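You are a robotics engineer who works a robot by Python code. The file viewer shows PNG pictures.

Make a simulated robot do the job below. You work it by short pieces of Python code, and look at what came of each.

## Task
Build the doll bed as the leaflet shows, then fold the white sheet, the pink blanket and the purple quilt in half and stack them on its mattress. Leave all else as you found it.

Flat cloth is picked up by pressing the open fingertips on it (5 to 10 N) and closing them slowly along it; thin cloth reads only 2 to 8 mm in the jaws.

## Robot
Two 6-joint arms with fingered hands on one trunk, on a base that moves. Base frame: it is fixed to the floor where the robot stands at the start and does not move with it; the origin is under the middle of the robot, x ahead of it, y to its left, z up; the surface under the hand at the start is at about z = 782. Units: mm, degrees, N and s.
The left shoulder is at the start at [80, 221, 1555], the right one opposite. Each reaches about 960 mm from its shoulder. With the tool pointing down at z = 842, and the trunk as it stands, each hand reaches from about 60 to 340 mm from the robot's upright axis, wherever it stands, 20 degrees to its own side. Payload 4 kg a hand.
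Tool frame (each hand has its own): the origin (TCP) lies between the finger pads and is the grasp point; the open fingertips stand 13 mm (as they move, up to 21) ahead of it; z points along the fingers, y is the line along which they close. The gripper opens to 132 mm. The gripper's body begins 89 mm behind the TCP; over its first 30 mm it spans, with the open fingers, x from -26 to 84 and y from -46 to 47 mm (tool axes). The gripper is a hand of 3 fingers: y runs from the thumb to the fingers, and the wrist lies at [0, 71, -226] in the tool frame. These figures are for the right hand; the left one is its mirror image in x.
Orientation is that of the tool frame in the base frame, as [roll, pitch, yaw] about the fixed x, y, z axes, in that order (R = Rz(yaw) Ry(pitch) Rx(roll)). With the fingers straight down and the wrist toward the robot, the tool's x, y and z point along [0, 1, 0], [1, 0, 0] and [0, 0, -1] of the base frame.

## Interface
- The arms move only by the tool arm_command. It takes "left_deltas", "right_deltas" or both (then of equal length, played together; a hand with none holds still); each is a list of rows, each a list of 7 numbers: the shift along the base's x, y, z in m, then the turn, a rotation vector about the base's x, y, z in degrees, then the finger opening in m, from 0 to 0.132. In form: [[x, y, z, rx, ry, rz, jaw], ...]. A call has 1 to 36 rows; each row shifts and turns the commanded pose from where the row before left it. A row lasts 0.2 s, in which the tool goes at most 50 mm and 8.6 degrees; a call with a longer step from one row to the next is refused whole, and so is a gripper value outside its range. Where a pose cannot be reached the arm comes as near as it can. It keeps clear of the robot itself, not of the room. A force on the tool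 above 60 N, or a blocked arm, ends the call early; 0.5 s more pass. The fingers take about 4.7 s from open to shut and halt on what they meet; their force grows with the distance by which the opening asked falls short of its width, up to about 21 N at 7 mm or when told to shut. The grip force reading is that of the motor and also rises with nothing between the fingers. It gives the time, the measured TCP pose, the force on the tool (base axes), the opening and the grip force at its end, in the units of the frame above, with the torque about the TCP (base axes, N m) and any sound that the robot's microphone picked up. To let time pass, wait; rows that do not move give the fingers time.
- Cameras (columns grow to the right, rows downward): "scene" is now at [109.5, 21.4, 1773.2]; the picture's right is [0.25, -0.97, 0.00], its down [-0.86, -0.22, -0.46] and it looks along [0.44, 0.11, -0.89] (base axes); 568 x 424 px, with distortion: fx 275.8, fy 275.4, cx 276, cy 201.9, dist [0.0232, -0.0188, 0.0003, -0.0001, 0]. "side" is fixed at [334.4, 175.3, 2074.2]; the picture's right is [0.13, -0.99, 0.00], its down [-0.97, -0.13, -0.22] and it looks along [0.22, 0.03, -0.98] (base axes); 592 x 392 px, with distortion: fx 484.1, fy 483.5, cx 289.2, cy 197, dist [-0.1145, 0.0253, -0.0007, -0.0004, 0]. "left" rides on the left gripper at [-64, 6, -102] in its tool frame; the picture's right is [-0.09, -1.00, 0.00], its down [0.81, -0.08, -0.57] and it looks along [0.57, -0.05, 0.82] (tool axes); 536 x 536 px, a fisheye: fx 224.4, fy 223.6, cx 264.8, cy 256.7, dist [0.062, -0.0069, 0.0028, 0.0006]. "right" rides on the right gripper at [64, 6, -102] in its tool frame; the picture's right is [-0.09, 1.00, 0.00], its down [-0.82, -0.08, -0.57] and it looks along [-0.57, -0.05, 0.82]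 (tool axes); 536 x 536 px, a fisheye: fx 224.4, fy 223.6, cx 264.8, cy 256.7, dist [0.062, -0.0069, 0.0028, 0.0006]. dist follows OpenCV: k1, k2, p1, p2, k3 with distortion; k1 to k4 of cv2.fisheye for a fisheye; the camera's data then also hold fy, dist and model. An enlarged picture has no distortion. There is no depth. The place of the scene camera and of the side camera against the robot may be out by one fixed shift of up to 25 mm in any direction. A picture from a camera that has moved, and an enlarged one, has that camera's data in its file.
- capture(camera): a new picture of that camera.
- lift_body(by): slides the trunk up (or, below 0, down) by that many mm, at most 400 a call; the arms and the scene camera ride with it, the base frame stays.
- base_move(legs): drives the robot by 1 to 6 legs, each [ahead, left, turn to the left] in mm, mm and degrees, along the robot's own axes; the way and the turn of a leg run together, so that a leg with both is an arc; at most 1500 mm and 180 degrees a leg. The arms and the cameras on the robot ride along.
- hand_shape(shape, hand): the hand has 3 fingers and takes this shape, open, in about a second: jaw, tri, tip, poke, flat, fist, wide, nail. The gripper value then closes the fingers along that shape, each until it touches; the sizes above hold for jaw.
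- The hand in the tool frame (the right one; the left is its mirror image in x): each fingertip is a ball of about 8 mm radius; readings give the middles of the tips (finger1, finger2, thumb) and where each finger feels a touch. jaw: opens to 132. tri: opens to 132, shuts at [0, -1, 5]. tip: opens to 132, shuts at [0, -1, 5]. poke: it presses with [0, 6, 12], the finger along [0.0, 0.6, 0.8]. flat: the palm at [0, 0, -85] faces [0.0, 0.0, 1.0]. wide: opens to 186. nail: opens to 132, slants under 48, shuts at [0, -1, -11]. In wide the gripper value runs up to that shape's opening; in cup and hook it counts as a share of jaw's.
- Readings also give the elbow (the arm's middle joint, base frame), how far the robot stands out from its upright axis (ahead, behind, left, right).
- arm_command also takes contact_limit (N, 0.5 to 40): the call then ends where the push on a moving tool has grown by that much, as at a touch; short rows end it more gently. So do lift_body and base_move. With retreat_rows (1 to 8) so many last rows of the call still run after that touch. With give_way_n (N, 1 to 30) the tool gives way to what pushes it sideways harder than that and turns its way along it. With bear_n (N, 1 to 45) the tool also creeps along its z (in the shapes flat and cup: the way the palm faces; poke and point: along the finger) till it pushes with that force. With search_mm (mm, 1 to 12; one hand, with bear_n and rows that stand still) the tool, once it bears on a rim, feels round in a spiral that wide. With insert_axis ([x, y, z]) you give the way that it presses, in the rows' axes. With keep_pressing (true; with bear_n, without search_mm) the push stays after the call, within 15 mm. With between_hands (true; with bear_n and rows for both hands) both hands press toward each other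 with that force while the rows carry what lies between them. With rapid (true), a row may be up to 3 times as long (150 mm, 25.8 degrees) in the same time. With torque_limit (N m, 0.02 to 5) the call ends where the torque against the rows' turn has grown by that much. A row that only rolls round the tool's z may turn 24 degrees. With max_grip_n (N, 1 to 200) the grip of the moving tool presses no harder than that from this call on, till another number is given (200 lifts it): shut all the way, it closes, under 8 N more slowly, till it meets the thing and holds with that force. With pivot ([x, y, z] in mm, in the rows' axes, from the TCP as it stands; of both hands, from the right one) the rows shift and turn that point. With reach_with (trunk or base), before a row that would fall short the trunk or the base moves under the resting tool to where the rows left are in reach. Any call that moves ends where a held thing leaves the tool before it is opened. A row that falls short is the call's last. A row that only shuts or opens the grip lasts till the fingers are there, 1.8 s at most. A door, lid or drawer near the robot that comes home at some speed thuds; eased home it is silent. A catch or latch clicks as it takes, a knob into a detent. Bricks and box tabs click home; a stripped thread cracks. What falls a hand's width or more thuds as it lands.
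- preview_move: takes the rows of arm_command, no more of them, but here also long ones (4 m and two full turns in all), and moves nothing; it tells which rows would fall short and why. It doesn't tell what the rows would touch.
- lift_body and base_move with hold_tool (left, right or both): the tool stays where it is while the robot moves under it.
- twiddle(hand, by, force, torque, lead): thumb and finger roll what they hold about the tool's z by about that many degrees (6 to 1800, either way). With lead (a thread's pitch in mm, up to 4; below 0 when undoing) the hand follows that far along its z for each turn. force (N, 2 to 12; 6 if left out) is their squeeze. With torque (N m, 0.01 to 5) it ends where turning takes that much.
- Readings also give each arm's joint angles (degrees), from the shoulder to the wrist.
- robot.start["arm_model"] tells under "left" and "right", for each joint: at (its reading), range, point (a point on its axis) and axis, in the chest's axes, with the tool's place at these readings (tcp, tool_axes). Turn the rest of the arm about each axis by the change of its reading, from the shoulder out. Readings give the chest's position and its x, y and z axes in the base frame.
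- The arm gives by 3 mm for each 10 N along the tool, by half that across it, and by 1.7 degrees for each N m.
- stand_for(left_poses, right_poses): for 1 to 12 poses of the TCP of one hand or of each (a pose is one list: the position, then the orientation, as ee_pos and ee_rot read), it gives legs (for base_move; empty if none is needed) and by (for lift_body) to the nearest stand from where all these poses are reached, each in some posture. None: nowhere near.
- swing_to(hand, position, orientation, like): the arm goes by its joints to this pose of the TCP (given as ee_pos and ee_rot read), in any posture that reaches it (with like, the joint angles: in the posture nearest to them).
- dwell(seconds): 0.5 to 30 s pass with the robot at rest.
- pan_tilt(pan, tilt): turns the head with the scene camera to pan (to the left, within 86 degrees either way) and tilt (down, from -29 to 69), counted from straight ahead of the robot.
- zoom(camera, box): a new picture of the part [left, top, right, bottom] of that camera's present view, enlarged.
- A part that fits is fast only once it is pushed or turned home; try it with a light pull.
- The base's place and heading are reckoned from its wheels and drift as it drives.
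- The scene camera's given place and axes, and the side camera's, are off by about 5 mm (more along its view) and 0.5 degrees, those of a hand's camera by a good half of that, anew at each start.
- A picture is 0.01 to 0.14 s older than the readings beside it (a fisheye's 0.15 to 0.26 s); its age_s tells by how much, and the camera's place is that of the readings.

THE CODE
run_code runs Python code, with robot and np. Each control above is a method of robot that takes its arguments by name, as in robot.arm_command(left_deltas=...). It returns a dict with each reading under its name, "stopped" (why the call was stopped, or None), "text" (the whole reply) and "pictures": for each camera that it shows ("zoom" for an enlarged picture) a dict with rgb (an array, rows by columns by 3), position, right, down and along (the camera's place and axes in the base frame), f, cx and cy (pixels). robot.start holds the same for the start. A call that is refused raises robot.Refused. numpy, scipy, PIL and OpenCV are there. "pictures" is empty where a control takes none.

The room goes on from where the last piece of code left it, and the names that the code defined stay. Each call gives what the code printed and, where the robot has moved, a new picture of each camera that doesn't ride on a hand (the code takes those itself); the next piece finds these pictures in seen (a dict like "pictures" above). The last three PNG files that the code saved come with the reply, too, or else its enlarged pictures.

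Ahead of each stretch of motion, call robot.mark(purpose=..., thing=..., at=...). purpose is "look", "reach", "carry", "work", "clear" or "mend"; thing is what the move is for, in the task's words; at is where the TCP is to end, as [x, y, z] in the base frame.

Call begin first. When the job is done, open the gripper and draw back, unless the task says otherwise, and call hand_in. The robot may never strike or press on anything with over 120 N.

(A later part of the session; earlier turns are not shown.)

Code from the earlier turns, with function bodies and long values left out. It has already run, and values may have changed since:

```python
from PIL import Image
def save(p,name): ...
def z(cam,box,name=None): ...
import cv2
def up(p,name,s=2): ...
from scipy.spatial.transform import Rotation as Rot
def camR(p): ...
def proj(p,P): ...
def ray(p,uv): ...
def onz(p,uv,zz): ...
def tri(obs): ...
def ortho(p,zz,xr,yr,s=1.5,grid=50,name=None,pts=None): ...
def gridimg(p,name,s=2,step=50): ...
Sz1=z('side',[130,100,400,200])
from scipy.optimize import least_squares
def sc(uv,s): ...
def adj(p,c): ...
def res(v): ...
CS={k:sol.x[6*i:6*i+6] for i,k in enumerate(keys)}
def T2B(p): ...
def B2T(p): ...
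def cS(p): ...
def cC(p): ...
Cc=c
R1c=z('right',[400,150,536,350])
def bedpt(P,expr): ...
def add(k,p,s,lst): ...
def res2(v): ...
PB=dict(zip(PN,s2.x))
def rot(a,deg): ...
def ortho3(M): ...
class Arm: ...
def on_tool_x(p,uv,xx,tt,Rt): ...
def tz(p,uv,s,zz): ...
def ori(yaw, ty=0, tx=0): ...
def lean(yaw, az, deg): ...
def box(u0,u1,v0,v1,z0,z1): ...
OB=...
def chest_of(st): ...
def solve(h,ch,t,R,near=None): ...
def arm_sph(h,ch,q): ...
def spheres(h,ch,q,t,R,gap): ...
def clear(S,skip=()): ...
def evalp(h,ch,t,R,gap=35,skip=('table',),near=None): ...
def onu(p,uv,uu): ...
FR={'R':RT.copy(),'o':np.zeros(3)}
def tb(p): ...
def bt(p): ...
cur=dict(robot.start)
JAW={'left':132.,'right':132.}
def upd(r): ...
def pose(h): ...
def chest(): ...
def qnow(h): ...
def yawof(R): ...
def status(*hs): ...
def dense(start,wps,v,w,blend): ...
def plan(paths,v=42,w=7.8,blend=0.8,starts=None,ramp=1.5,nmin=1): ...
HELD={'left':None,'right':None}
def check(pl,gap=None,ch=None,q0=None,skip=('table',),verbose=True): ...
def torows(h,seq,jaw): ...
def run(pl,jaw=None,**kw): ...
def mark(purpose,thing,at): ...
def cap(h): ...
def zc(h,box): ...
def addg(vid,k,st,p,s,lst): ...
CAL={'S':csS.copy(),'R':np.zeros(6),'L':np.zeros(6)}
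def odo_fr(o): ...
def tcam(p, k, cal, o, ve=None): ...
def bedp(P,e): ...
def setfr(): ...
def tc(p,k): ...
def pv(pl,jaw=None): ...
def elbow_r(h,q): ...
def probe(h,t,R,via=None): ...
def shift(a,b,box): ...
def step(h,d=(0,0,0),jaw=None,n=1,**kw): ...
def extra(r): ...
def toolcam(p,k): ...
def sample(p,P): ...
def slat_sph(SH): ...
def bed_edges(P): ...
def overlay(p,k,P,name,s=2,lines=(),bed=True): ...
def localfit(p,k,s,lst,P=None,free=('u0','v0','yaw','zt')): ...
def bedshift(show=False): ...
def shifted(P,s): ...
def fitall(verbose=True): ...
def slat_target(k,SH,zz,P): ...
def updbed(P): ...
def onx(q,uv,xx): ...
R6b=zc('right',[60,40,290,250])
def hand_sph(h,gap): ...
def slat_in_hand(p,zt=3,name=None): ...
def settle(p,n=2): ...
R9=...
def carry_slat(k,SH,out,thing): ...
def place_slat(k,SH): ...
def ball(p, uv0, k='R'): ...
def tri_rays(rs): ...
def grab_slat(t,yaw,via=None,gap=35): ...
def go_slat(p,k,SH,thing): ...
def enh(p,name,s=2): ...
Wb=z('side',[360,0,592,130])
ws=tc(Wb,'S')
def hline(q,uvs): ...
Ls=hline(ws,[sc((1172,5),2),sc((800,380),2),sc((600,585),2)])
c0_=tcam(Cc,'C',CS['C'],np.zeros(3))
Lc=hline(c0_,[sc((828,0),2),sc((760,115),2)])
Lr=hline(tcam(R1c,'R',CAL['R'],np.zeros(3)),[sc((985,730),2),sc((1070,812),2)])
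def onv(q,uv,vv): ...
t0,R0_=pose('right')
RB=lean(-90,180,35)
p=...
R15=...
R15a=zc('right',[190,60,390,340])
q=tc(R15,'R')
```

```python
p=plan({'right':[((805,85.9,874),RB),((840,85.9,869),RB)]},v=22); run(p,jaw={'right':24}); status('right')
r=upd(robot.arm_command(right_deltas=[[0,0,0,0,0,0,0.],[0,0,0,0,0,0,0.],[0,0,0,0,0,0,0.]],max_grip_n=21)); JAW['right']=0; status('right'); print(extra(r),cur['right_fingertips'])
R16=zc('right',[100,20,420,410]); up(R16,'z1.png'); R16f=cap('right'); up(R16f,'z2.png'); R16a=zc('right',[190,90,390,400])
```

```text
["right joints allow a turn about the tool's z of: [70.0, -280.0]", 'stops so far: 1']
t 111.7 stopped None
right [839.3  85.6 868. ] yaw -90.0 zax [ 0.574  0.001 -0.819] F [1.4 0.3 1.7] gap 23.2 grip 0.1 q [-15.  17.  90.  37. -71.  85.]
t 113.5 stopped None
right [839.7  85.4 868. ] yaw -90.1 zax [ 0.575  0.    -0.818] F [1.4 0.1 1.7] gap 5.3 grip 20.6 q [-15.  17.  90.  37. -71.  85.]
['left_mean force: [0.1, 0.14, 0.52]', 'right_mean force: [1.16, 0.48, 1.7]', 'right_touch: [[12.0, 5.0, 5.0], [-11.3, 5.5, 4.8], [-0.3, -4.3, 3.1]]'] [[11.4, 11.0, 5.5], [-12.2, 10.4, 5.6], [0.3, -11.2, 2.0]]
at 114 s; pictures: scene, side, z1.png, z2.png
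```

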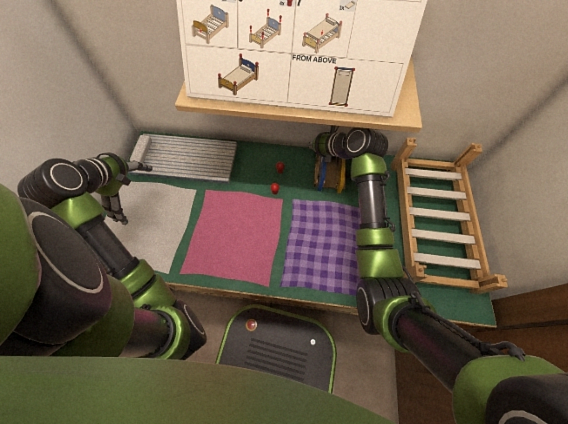

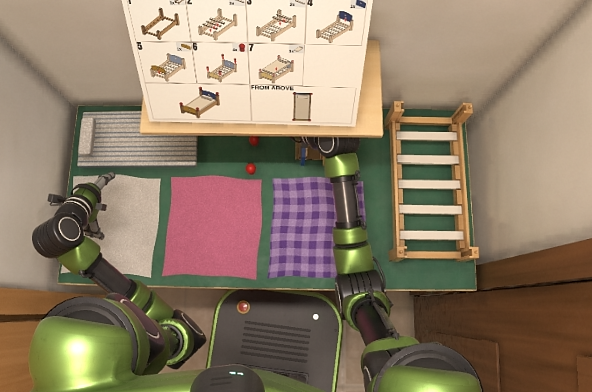

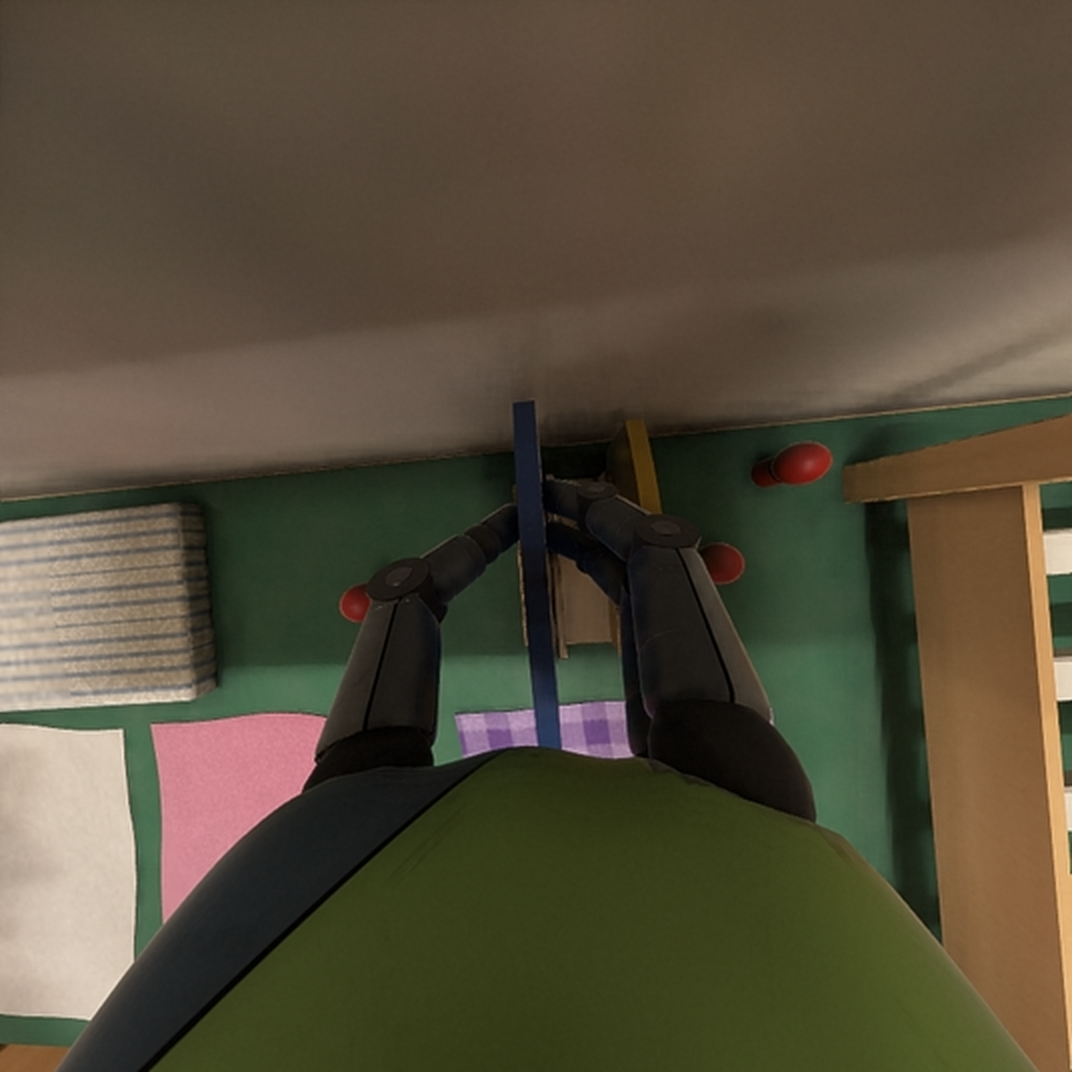

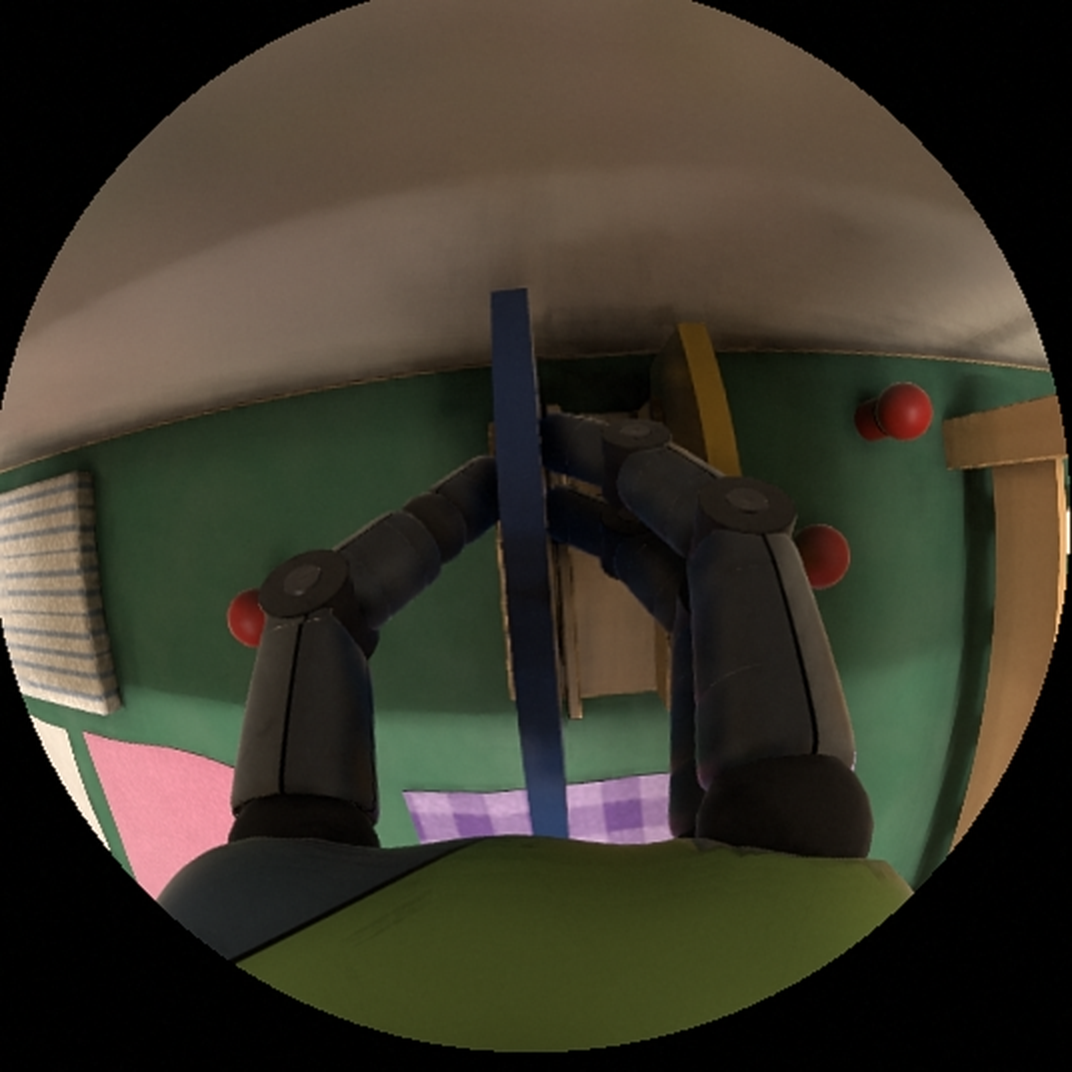

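```python
def shadow_line(p,guess):
    q=tc(p,'R'); g=cv2.GaussianBlur(p['rgb'].astype('f4').mean(2),(0,0),2.0); out=[]
    for x in range(10,400,15):
        y0=int(np.interp(x,[0,536],guess)); col=g[y0-12:y0+13,x]; d=np.diff(col); y=y0-12+d.argmax()+.5; r_=ray(q,(x,y)); out.append(r_[2]/r_[0])
    return q['position'],np.median(out),np.std(out)
a=shadow_line(R15,[138,62]); b=shadow_line(R16,[187,118]); print(a,b)
uu=(b[0][2]-a[0][2]+a[1]*a[0][0]-b[1]*b[0][0])/(a[1]-b[1]); print('wall u',uu,'z',a[0][2]+a[1]*(uu-a[0][0]))
q=toolcam(R16f,'R'); print('thumb',onx(q,sc((302,580),2),12).round(1),onx(q,sc((260,600),2),11).round(1),onx(q,sc((232,800),2),8).round(1))
print([onz(tc(R16,'R'),sc(uv,2),875).round(1) for uv in [(513,403),(535,401)]])
tg,Rg=pose('right')
# board frame: origin at the middle of its bottom edge, axes as it stood in the rack
BO_t=Rg.T@(np.array([812,85.9,790.5])-tg); BO_R=Rg.T@rot([0,0,1],-0.1)
def board_sph(bt_,bR,H): 
    pts=[(x,0,zz) for x in np.linspace(-79,79,9) for zz in (5,H/2,H-5)]; return np.array([[*(bt_+bR@np.array(p)),5] for p in pts])
HELD['right']=board_sph(BO_t,BO_R,85)
def board_pose(c,Rb,bt_=None,bR=None):
    bt_=BO_t if bt_ is None else bt_; bR=BO_R if bR is None else bR
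    R=Rb@bR.T; return np.asarray(c,float)-R@bt_,R
BS=bedshift(); PC=shifted(PB,BS); updbed(PC)
OBblue=OB.pop('blue'); OBrackB=OB['rackB']
Rz=lambda a: rot([0,0,1],a)
gr=bedp(PC,'Lp,0,Hh'); print('groove mouth',gr)
Rin=rot([0,1,0],-1.5)@Rz(-90+PC['yaw'])
wps=[board_pose((808,85.9,794),Rz(-.1)),board_pose((745,86,812),Rz(-.1)),board_pose((690,86,838),Rz(-.1)),board_pose((630,60,900),Rz(-15)),board_pose((640,-130,935),Rz(-65)),board_pose((730,-240,942),Rz(-88)),board_pose((gr[0]-10,gr[1],941),Rin),board_pose((gr[0],gr[1],933),Rin)]
p=settle(plan({'right':wps},v=34,w=7)); check(p,gap=6,skip=('table','rackB','rack')); print(pv(p)); print(p['right'][-1][0])
```

```text
(array([ 773.47224573,   79.03131849, 1007.69352949]), np.float64(-0.7557379597549163), np.float64(0.0053811043616331265)) (array([833.55258364,  78.66416741, 989.59623026]), np.float64(-1.1017901539574195), np.float64(0.009873124701483297))
wall u 912.4646472694953 z 902.6516955241493
thumb [ 12.  -43.6 -44.2] [ 11.  -52.2 -48.6] [  8.  -41.4 -87. ]
[array([895.8,  91.2, 875. ]), array([895.6,  81.1, 875. ])]
bed shift [ 3.16 -0.35  0.01] {'FL': ([3.19, -0.32], 0.95), 'FR': ([3.2, -0.33], 0.98), 'NL': ([3.09, -0.36], 0.97), 'NR': ([2.88, -0.41], 0.68)}
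groove mouth [ 855.73108592 -248.51678857  919.13700558]
right 26 rows; joint margin (8, 10, 2) arm (12.4, 'shelf12', 1) hand (6.3, 'back27', 23) held (3.0, 'pFL0', 23) dq 7 q end [  2.  34.  87. -20. -72. 156.]
  arm to arm (257, 1, 5, 4)
True
[ 853.26851115 -276.21004565 1010.46208163]
at 114 s; pictures: scene, side, 217_zoom.png, 218_zoom.png
```

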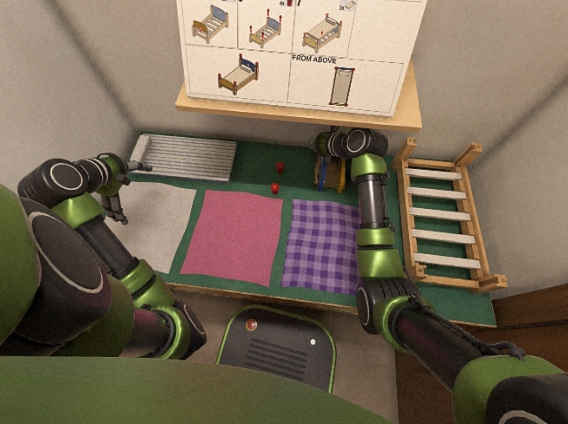

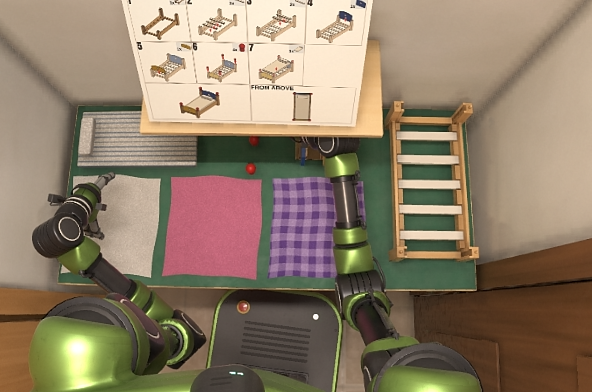

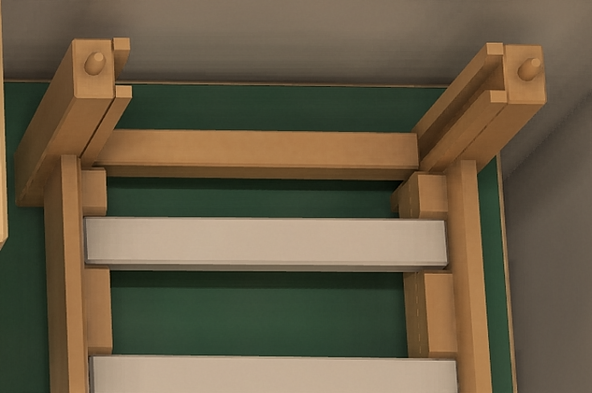

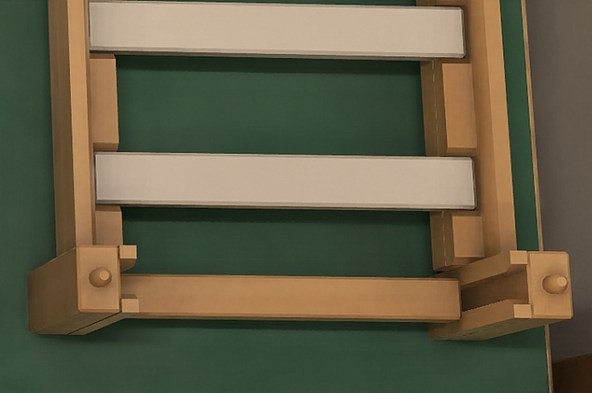

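```python
OB['back']=box(913,2000,-2000,2000,0,3000)
wps=wps[:-2]+[board_pose((gr[0]-30,gr[1],943),Rin),board_pose((gr[0]-4,gr[1],938),Rin)]
p=settle(plan({'right':wps},v=34,w=7)); check(p,gap=6,skip=('table','rackB','rack'))
mark('carry','blue headboard',board_pose((gr[0],gr[1],827),Rin)[0]); run(p); status('right'); print(cur['right_fingertips'])
R17=zc('right',[100,20,420,410]); R17a=zc('right',[190,90,390,400])
def board_lines(H,Hm,bt_=None,bR=None,L=83.85,T=4.6):
    t,R=pose('right'); bt_=BO_t if bt_ is None else bt_; bR=BO_R if bR is None else bR; out=[]
    W_=lambda p: t+R@(bt_+bR@np.array(p,float))
    prof=[(-L,3),(-L+4,0),(L-4,0),(L,3)]+[(x,H+(Hm-H)*(1-(x/L)**2)) for x in np.linspace(L,-L,9)]
    for s in (-T,T): out+=[(W_((a[0],s,a[1])),W_((b[0],s,b[1]))) for a,b in zip(prof,prof[1:]+prof[:1])]
    out+=[(W_((a[0],-T,a[1])),W_((a[0],T,a[1]))) for a in (prof[0],prof[3],prof[4],prof[-1])]
    return out
overlay(R17a,'R',PC,'z1.png',lines=board_lines(84.5,100.7))
S2=z('side',[382,70,490,141]); overlay(S2,'S',PC,'z2.png',lines=board_lines(84.5,100.7))
C2_=z('scene',[390,80,510,170]); overlay(C2_,'C',PC,'z3.png',lines=board_lines(84.5,100.7))
```

```text
right 25 rows; joint margin (8, 10, 2) arm (12.8, 'shelf12', 1) hand (9.3, 'back27', 22) held (8.0, 'pFL0', 22) dq 7 q end [  2.  34.  88. -20. -73. 155.]
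  arm to arm (257, 1, 5, 4)
["right joints allow a turn about the tool's z of: [10.0, -80.0]", 'stops so far: 1']
t 118.6 stopped None
right [ 849.  -276.3 1015.9] yaw -179.7 zax [ 0.021 -0.576 -0.817] F [ 0.7 -0.2 -1. ] gap 5.3 grip 20.8 q [  2.  34.  89. -20. -74. 154.]
[[11.4, 11.0, 5.5], [-12.2, 10.4, 5.6], [0.3, -11.2, 2.0]]
at 119 s; pictures: scene, side, z1.png, z2.png, z3.png
```

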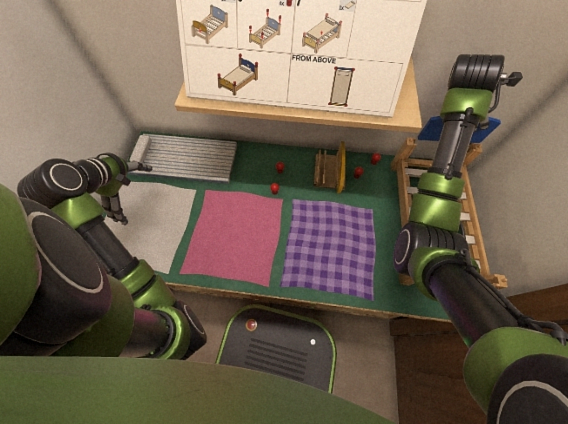

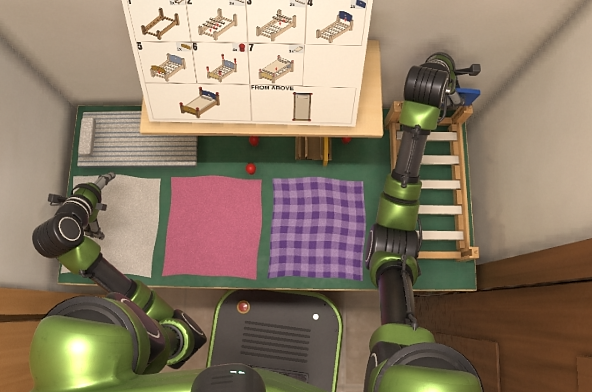

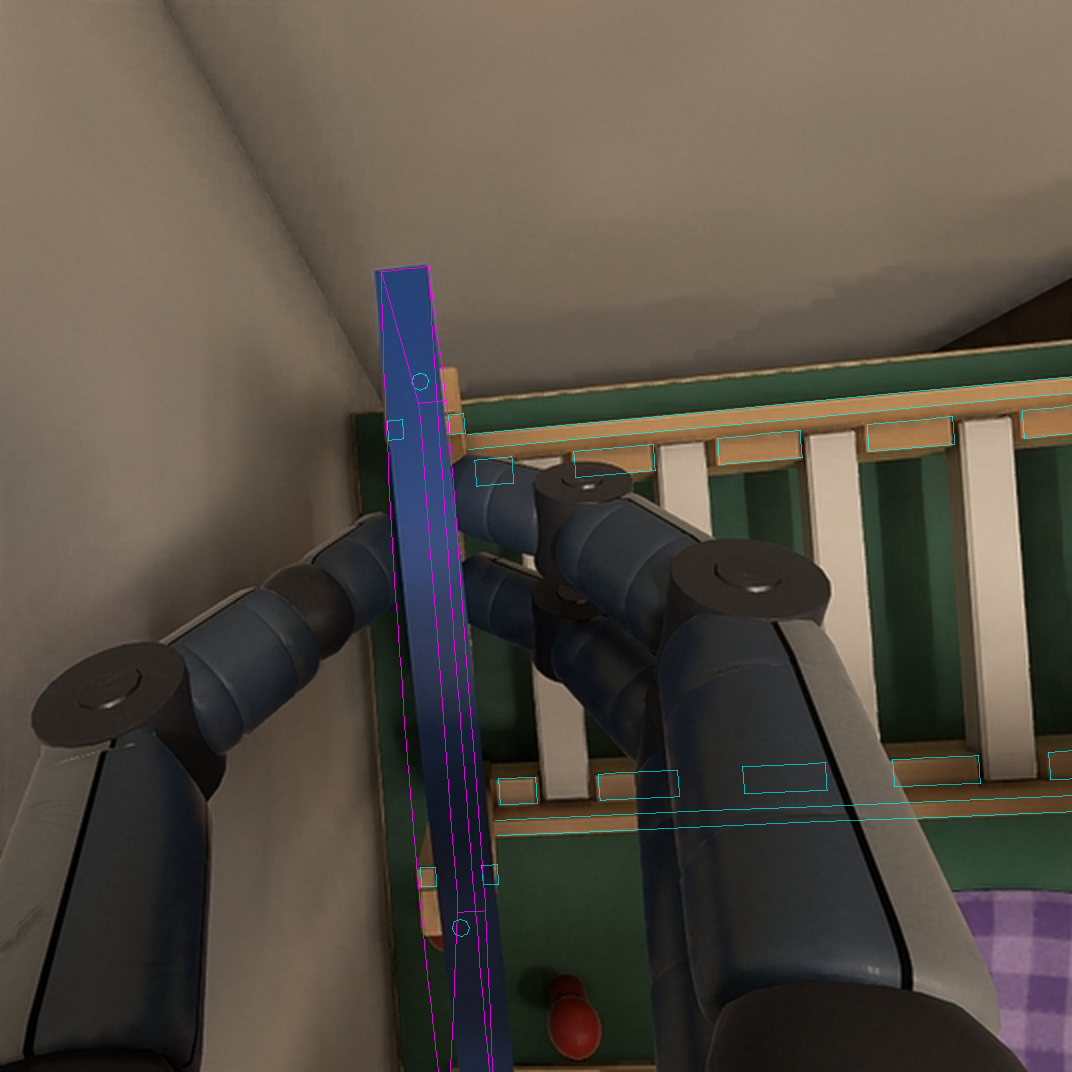

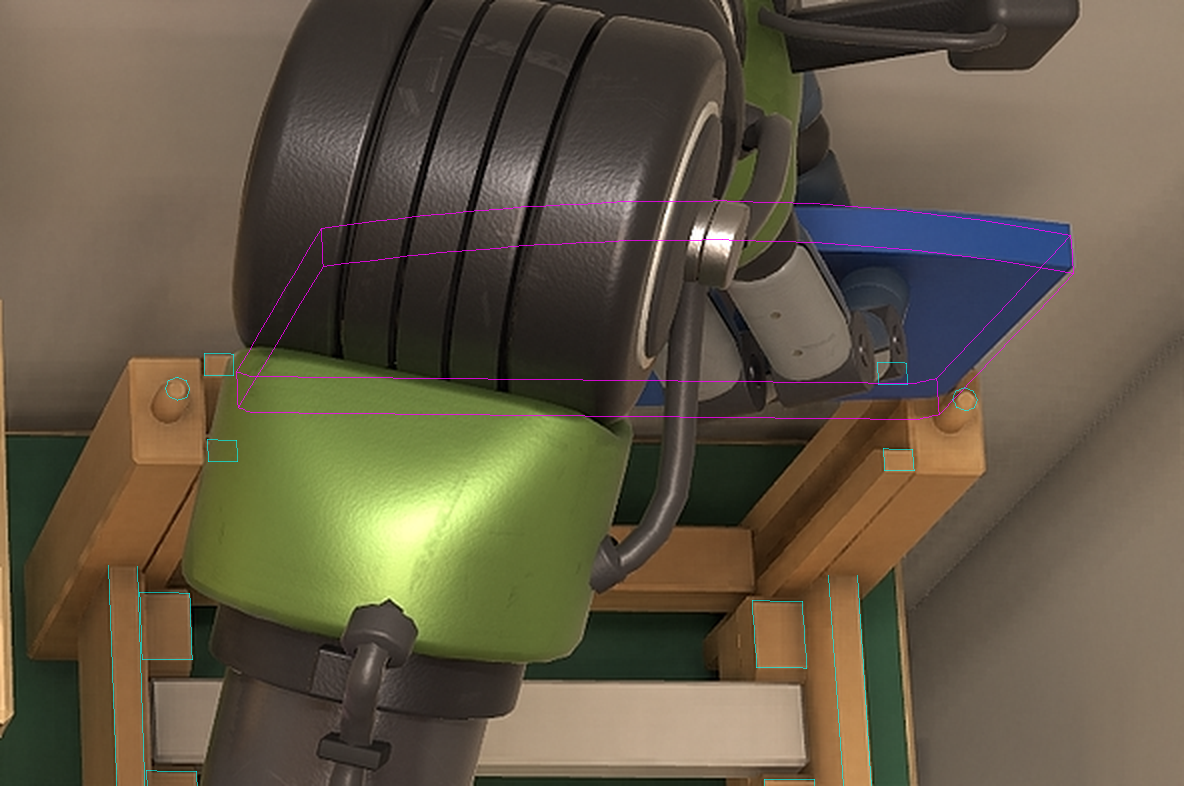

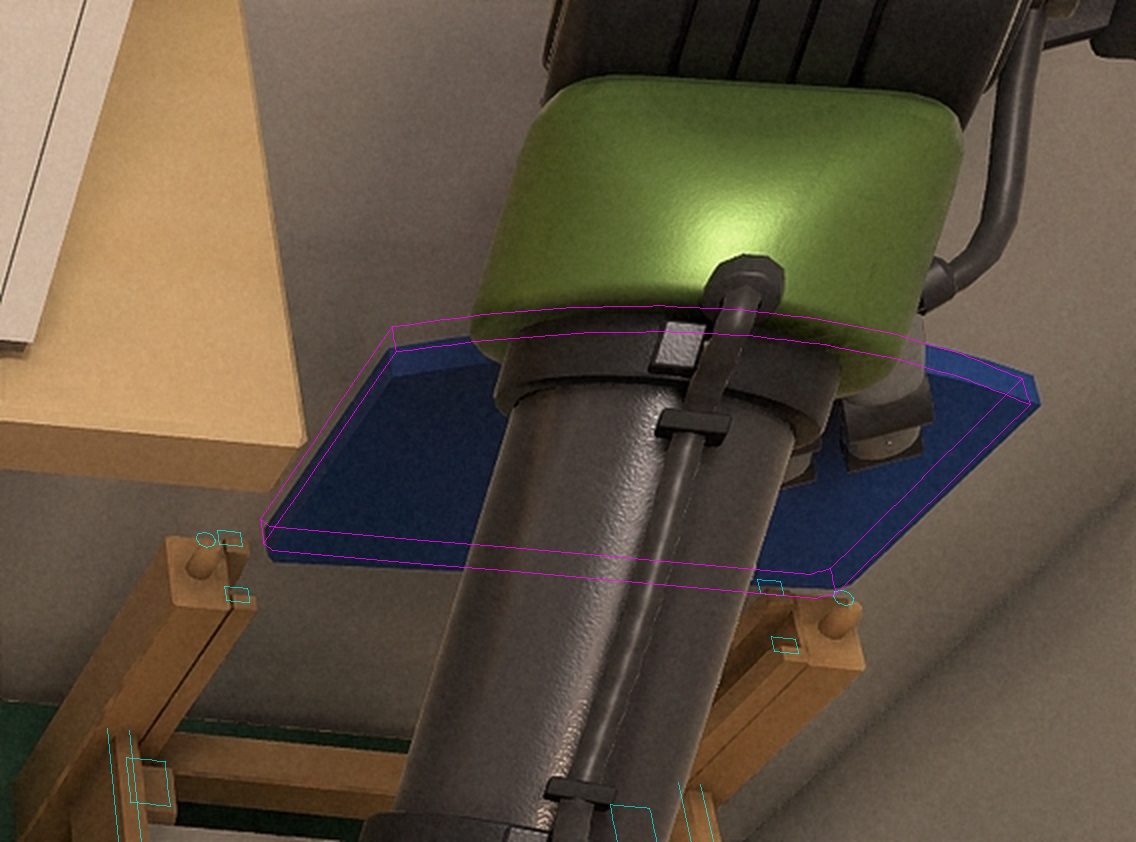

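```python
C3a=z('scene',[398,112,448,162]); C3b=z('scene',[462,108,512,158]); S3=z('side',[445,80,490,125])
def pair(a,b,name,s=2):
    A=[np.array(Image.fromarray(x['rgb']).resize((x['rgb'].shape[1]*s,x['rgb'].shape[0]*s),Image.LANCZOS)) for x in (a,b)]; Image.fromarray(np.hstack(A)).save(name)
up(C3a,'z1.png'); up(C3b,'z2.png'); up(S3,'z3.png')
```

```text
at 119 s; pictures: z1.png, z2.png, z3.png
```

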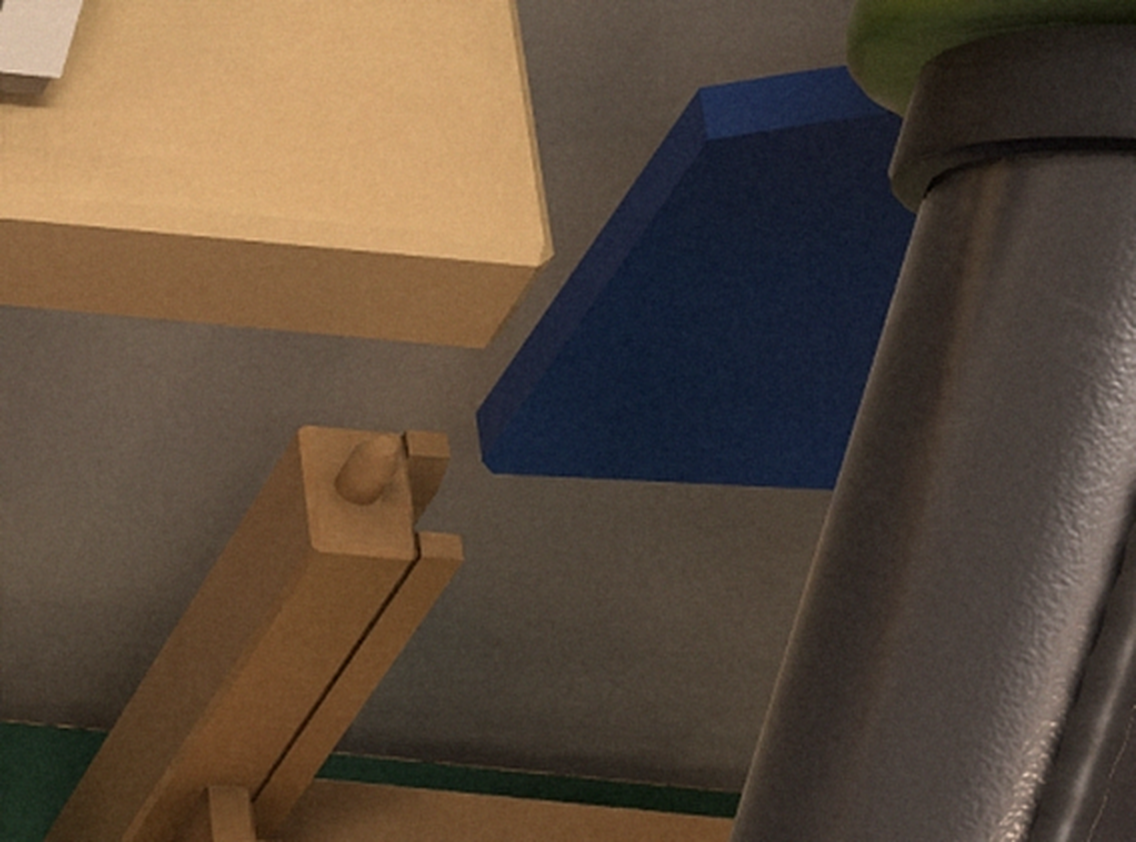

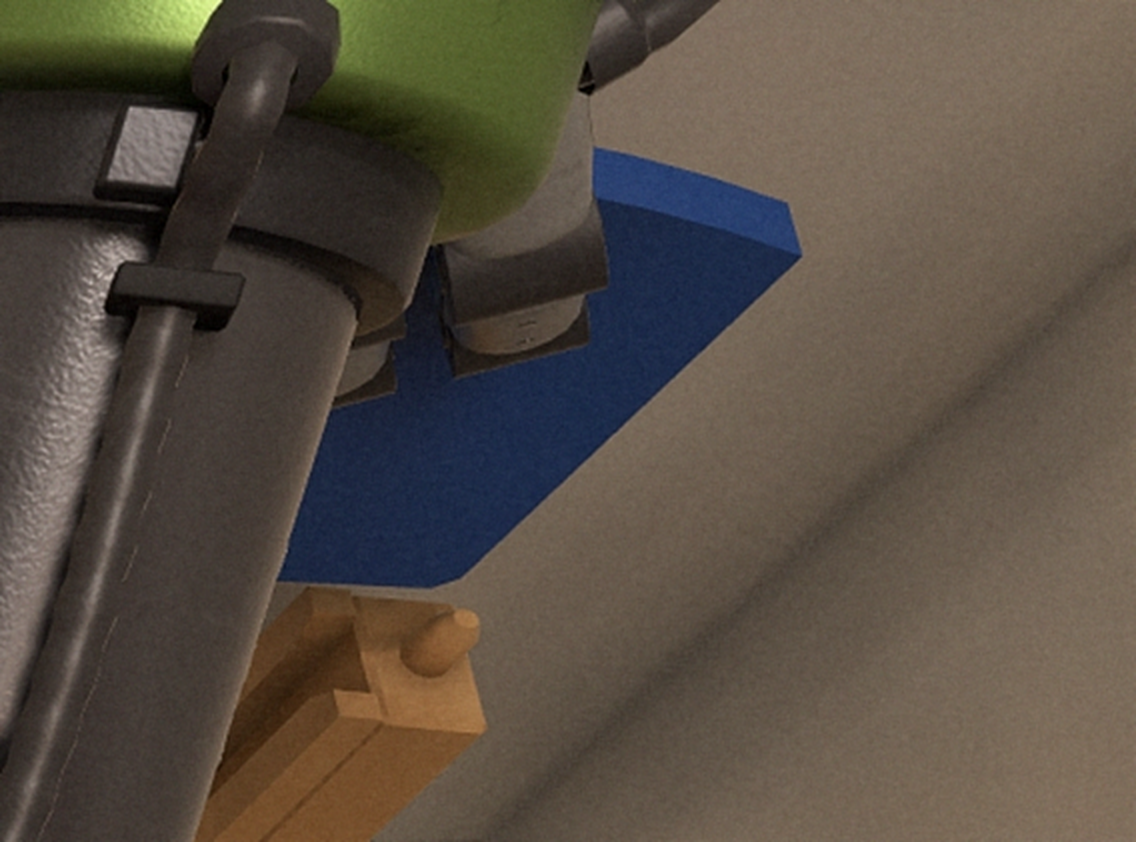

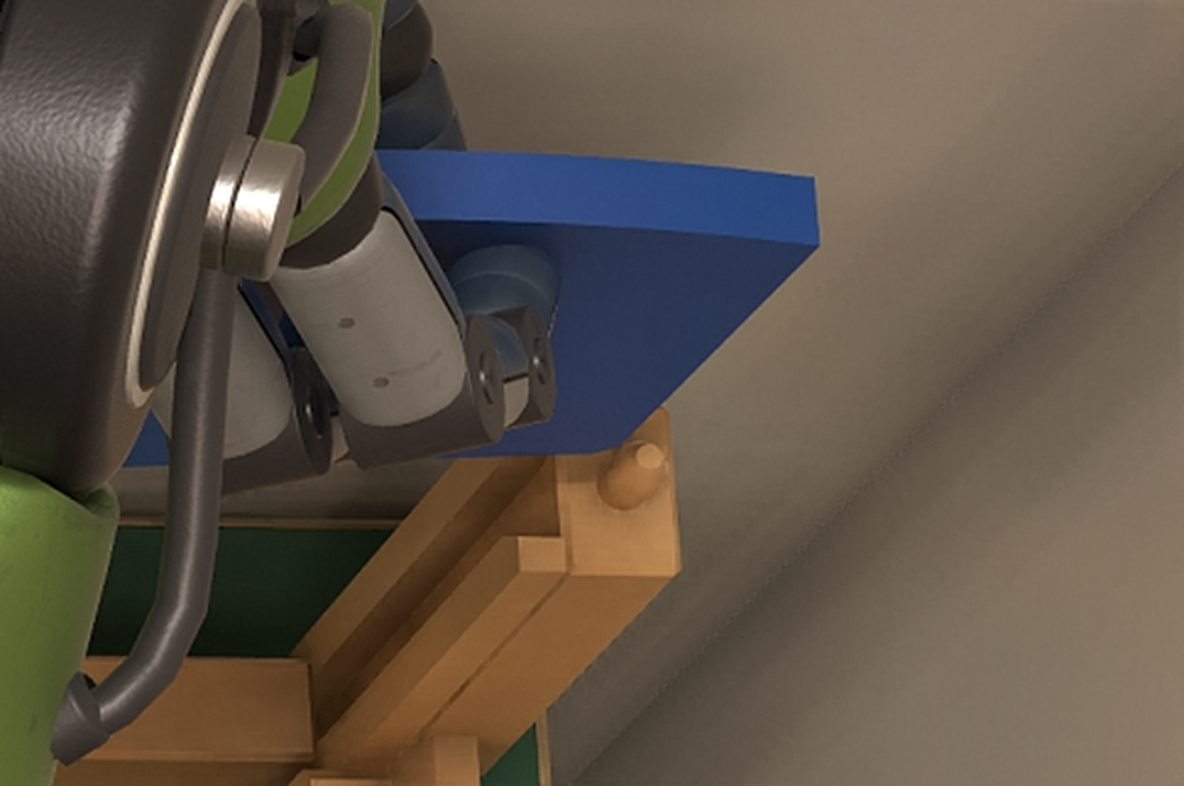

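```python
def adjT(q,c): return adj(q,c)
def fit_board(obs,bedobs,lines,dims0,P):
    t,R=pose('right'); c0=t+R@BO_t; Rb0=R@BO_R; dn=list(dims0); cams=sorted({o[0] for o in obs+bedobs})
    def un(x):
        return c0+x[:3],Rot.from_rotvec(np.radians(x[3:6])).as_matrix()@Rb0,dict(zip(dn,x[6:6+len(dn)])),{k:x[6+len(dn)+6*i:12+len(dn)+6*i] for i,k in enumerate(cams)}
    Q={id(o[1]):tc(o[1],o[0]) for o in obs+bedobs+lines}
    def f(x):
        c,Rb,D,cc=un(x); r=[]
        for k,p,e,uv in obs: r+=list((proj(adj(Q[id(p)],cc[k]),c+Rb@np.array(eval(e,{},D),float))-sc(uv,2))/.8)
        for k,p,e,uv in bedobs: r+=list((proj(adj(Q[id(p)],cc[k]),bedp(P,e))-sc(uv,2))/.8)
        for k,p,(e1,e2),uv in lines:
            q=adj(Q[id(p)],cc[k]); a,b=[proj(q,c+Rb@np.array(eval(e,{},D),float)) for e in (e1,e2)]; d=(b-a)/np.linalg.norm(b-a); w=np.array(sc(uv,2))-a; r.append((d[0]*w[1]-d[1]*w[0])/.8)
        for k in cams: r+=list(cc[k]/{'C':[4,4,4,.4,.4,.4],'S':[.5,.5,.5,.02,.02,.02],'R':[.5,.5,.5,.08,.08,.08]}[k])
        r+=[(D[n]-dims0[n][0])/dims0[n][1] for n in dn]+list(x[:3]/20)+list(x[3:6]/8)
        return np.array(r)
    s=least_squares(f,np.r_[np.zeros(6),[dims0[n][0] for n in dn],np.zeros(6*len(cams))],loss='soft_l1',x_scale='jac'); c,Rb,D,cc=un(s.x)
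    print('change',s.x[:6].round(2),{k:round(float(v),2) for k,v in D.items()},{k:v.round(2).tolist() for k,v in cc.items()}); print('res',(s.fun[:2*len(obs)+2*len(bedobs)+len(lines)]*.8).round(1).tolist())
    print('bottom corners',(c+Rb@[-D['L'],0,0]).round(1),(c+Rb@[D['L'],0,0]).round(1),'up',Rb[:,2].round(3))
    return R.T@(c-t),R.T@Rb,D,cc
obs=[('C',C3a,'-L,T,H',(698,89)),('C',C3a,'-L,-T,H',(705,141)),('C',C3a,'-L,-T,cz',(482,458)),('C',C3a,'-L,T,cz',(476,413)),('C',C3a,'-L+cx,-T,0',(494,473)),
('C',C3b,'L,T,H',(788,203)),('C',C3b,'L,-T,H',(802,254)),('C',C3b,'L,-T,cz',(460,578)),('C',C3b,'L-cx,-T,0',(431,588)),
('S',S3,'L,T,H',(814,178)),('S',S3,'L,-T,H',(819,246)),('S',S3,'L,-T,cz',(620,448)),('S',S3,'L-cx,-T,0',(597,454)),
('R',R17a,'L,T,H',(375,270)),('R',R17a,'L,-T,H',(430,265))]
bo=[('C',C3a,e,uv) for e,uv in [('Lp+pa,Wc,Hh',(446,434)),('Lp+gt,Wc,Hh',(448,457)),('Lp-gt,Wc,Hh',(460,535)),('Lp-pa,Wc,Hh',(463,559)),('Lp-pa,Wro,Hr',(207,787))]]+[('C',C3b,e,uv) for e,uv in [('Lp,-Wp,Hh+hp',(465,619)),('Lp+pa,-Wc,Hh',(310,589)),('Lp-gt,-Wc,Hh',(333,690)),('Lp-pa,-Wc,Hh',(340,715))]]+[('S',S3,e,uv) for e,uv in [('Lp,-Wp,Hh+hp',(648,456)),('Lp-gt,-Wc,Hh',(517,536)),('Lp-pa,-Wc,Hh',(521,572))]]
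ln=[('S',S3,('-L,-T,0','L,-T,0'),(125,466)),('R',R17a,('-40,T,H+12.5','-15,T,H+15.7'),(459,1072)),('R',R17a,('-40,-T,H+12.5','-15,-T,H+15.7'),(514,1072))]
BT2,BR2,BD_,cc=fit_board(obs,bo,ln,dict(L=(83.85,.5),H=(84.5,2),T=(4.7,.3),cx=(3,2),cz=(3,2)),PC)
print('groove',bedp(PC,'Lp,Wg,Hh').round(1),bedp(PC,'Lp,-Wg,Hh').round(1))
```

```text
change [ 2.83 -0.51  0.53 -1.7  -2.84  1.57] {'L': 84.37, 'H': 84.38, 'T': 4.95, 'cx': 2.97, 'cz': 2.99} {'C': [0.83, -2.87, 0.31, 0.22, -0.09, 0.22], 'R': [0.58, 0.21, -0.08, 0.01, -0.02, 0.01], 'S': [0.12, 0.07, -0.03, 0.0, -0.01, 0.0]}
res [-0.3, -0.4, 0.2, -0.7, 0.3, 1.8, 0.2, 0.3, -0.3, 0.0, -0.2, -0.3, 0.1, 0.5, 1.1, 0.3, 0.6, 0.2, -0.2, 0.7, 0.1, 0.4, -0.3, -1.2, -2.2, -0.5, 0.3, 0.3, -0.9, -0.1, 0.1, -0.3, 0.7, 0.7, -0.3, -0.2, -0.1, 0.7, 0.0, -0.7, -0.5, -0.1, -1.3, -1.8, -0.0, -0.4, -0.3, 0.3, 0.4, 0.8, 0.9, 0.2, 0.1, -0.6, 0.2, 0.2, -0.2]
bottom corners [ 851.2 -165.   936.2] [ 856.5 -333.6  941.6] up [-0.071  0.03   0.997]
groove [ 855.6 -162.7  919.1] [ 855.9 -334.4  919.1]
at 119 s; pictures: none, as the robot has not moved
```

```python
CAL['C0']=CAL['C'].copy(); CAL['C']=CAL['C0']+np.r_[FR['R']@cc['C'][:3],FR['R']@cc['C'][3:]]
BO_t,BO_R=BT2,BR2; HELD['right']=board_sph(BO_t,BO_R,85)
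Rin=rot([0,1,0],-2.5)@Rz(-90+PC['yaw'])
p=settle(plan({'right':[board_pose((gr[0],gr[1],934),Rin),board_pose((gr[0],gr[1],923),Rin)]},v=8,w=2,blend=.4)); check(p,gap=6)
run(p); status('right')
def show_board(H,Hm,cb,sb):
    L=board_lines(H,Hm,L=84.37,T=4.95)
    a=z('scene',cb); overlay(a,'C',PC,'z1.png',lines=L); b=z('side',sb); overlay(b,'S',PC,'z2.png',lines=L); return a,b
show_board(84.4,100.7,[398,105,512,180],[445,80,490,125]);
```

```text
right 7 rows; joint margin (15, 2, 5) arm (23.1, 'shelf10', 0) hand (4.5, 'back27', 2) held (-5.4, 'pFL0', 4) dq 2 q end [  3.  35.  84. -20. -73. 157.]
  arm to arm (322, 0, 0, 0)
["right joints allow a turn about the tool's z of: [10.0, -90.0]", 'stops so far: 1']
t 120.3 stopped None
right [ 852.8 -278.3  999. ] yaw 178.6 zax [-0.014 -0.547 -0.837] F [ 1.2 -0.3 -1.1] gap 5.3 grip 20.7 q [  3.  35.  85. -20. -74. 157.]
at 120 s; pictures: scene, side, z1.png, z2.png
```

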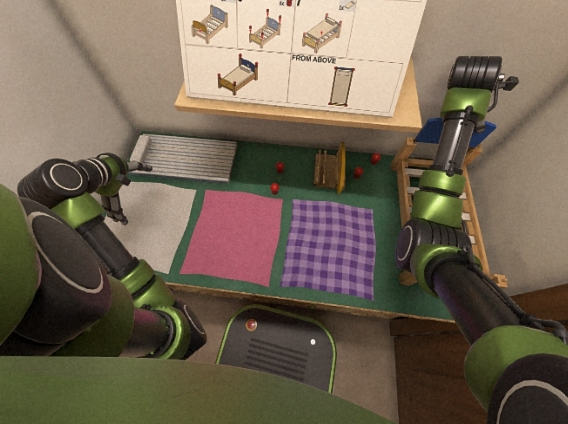

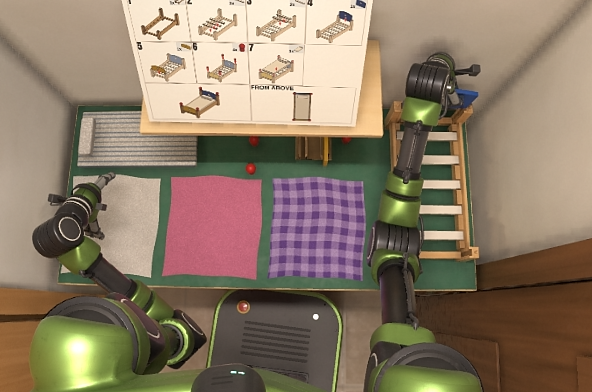

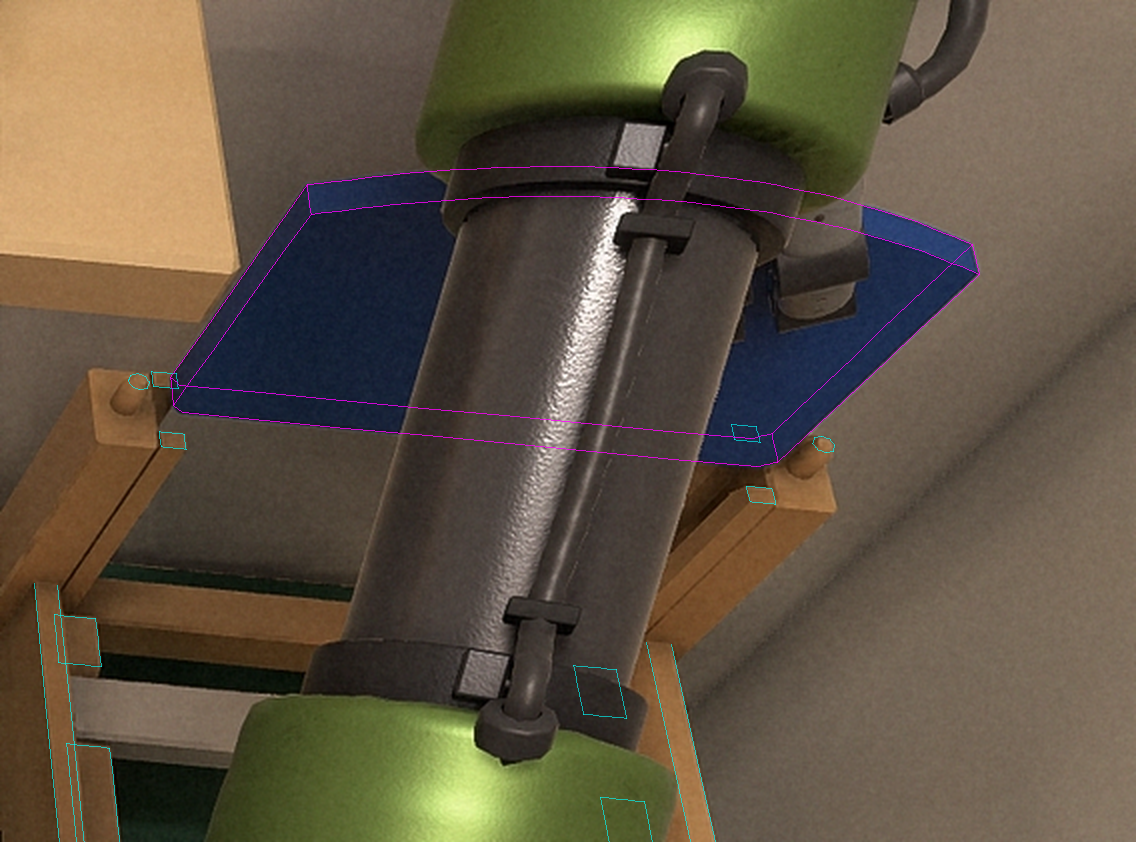

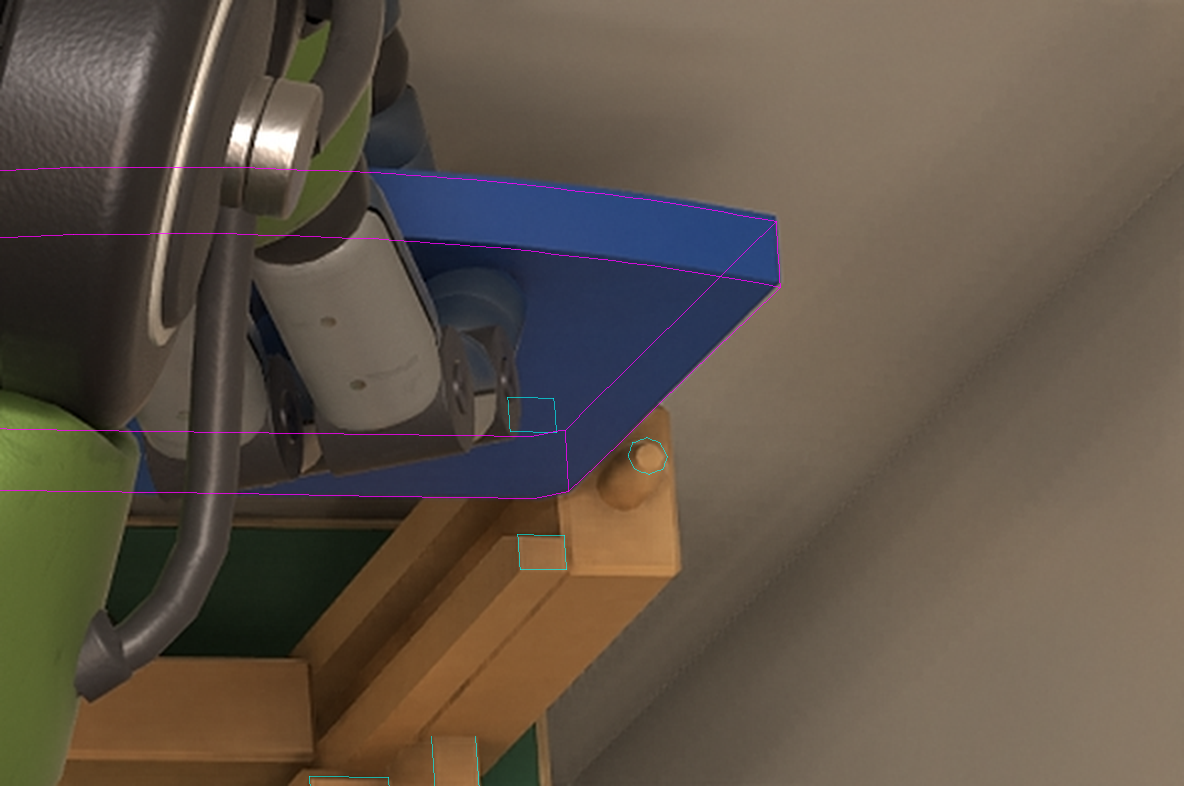

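```python
Rt_=lambda a: rot([0,1,0],a)@Rz(-90+PC['yaw'])
p=plan({'right':[board_pose((gr[0]+.1,gr[1],905),Rt_(-2.2)),board_pose((gr[0]+.3,gr[1],880),Rt_(-1.2)),board_pose((gr[0]+.4,gr[1],822),Rt_(-.7))]},v=5,w=2,ramp=.5,blend=.4); HELD['right']=None; check(p,gap=6)
r=run(p,contact_limit=5); status('right'); t,R=pose('right'); print('bottom',(t+R@BO_t).round(1))
show_board(84.4,100.7,[392,125,506,200],[382,85,480,150]);
```

```text
right 21 rows; joint margin (10, 18, 5) arm (24.7, 'shelf12', 8) hand (0.4, 'back27', 20) held (999,) dq 1 q end [  2.  32.  72. -23. -61. 162.]
  arm to arm (322, 0, 0, 0)
["right joints allow a turn about the tool's z of: [0.0, -120.0]", 'stops so far: 1', "stopped in row 21 (right hand): the force on the tool changed by as much as was asked; the commanded pose now lies on the row's line, as far along as the tool got"]
t 125.1 stopped stopped in row 21 (right hand): the force on the tool changed by as much as was asked; the commanded pose now lies on the row's line, as far along as the tool got
right [ 855.  -278.   906.4] yaw 178.6 zax [-0.042 -0.553 -0.832] F [-0.  -0.2  0.9] gap 5.3 grip 21.3 q [  3.  32.  74. -22. -62. 162.]
bottom [ 856.4 -248.8  830. ]
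at 125 s; pictures: scene, side, z1.png, z2.png
```

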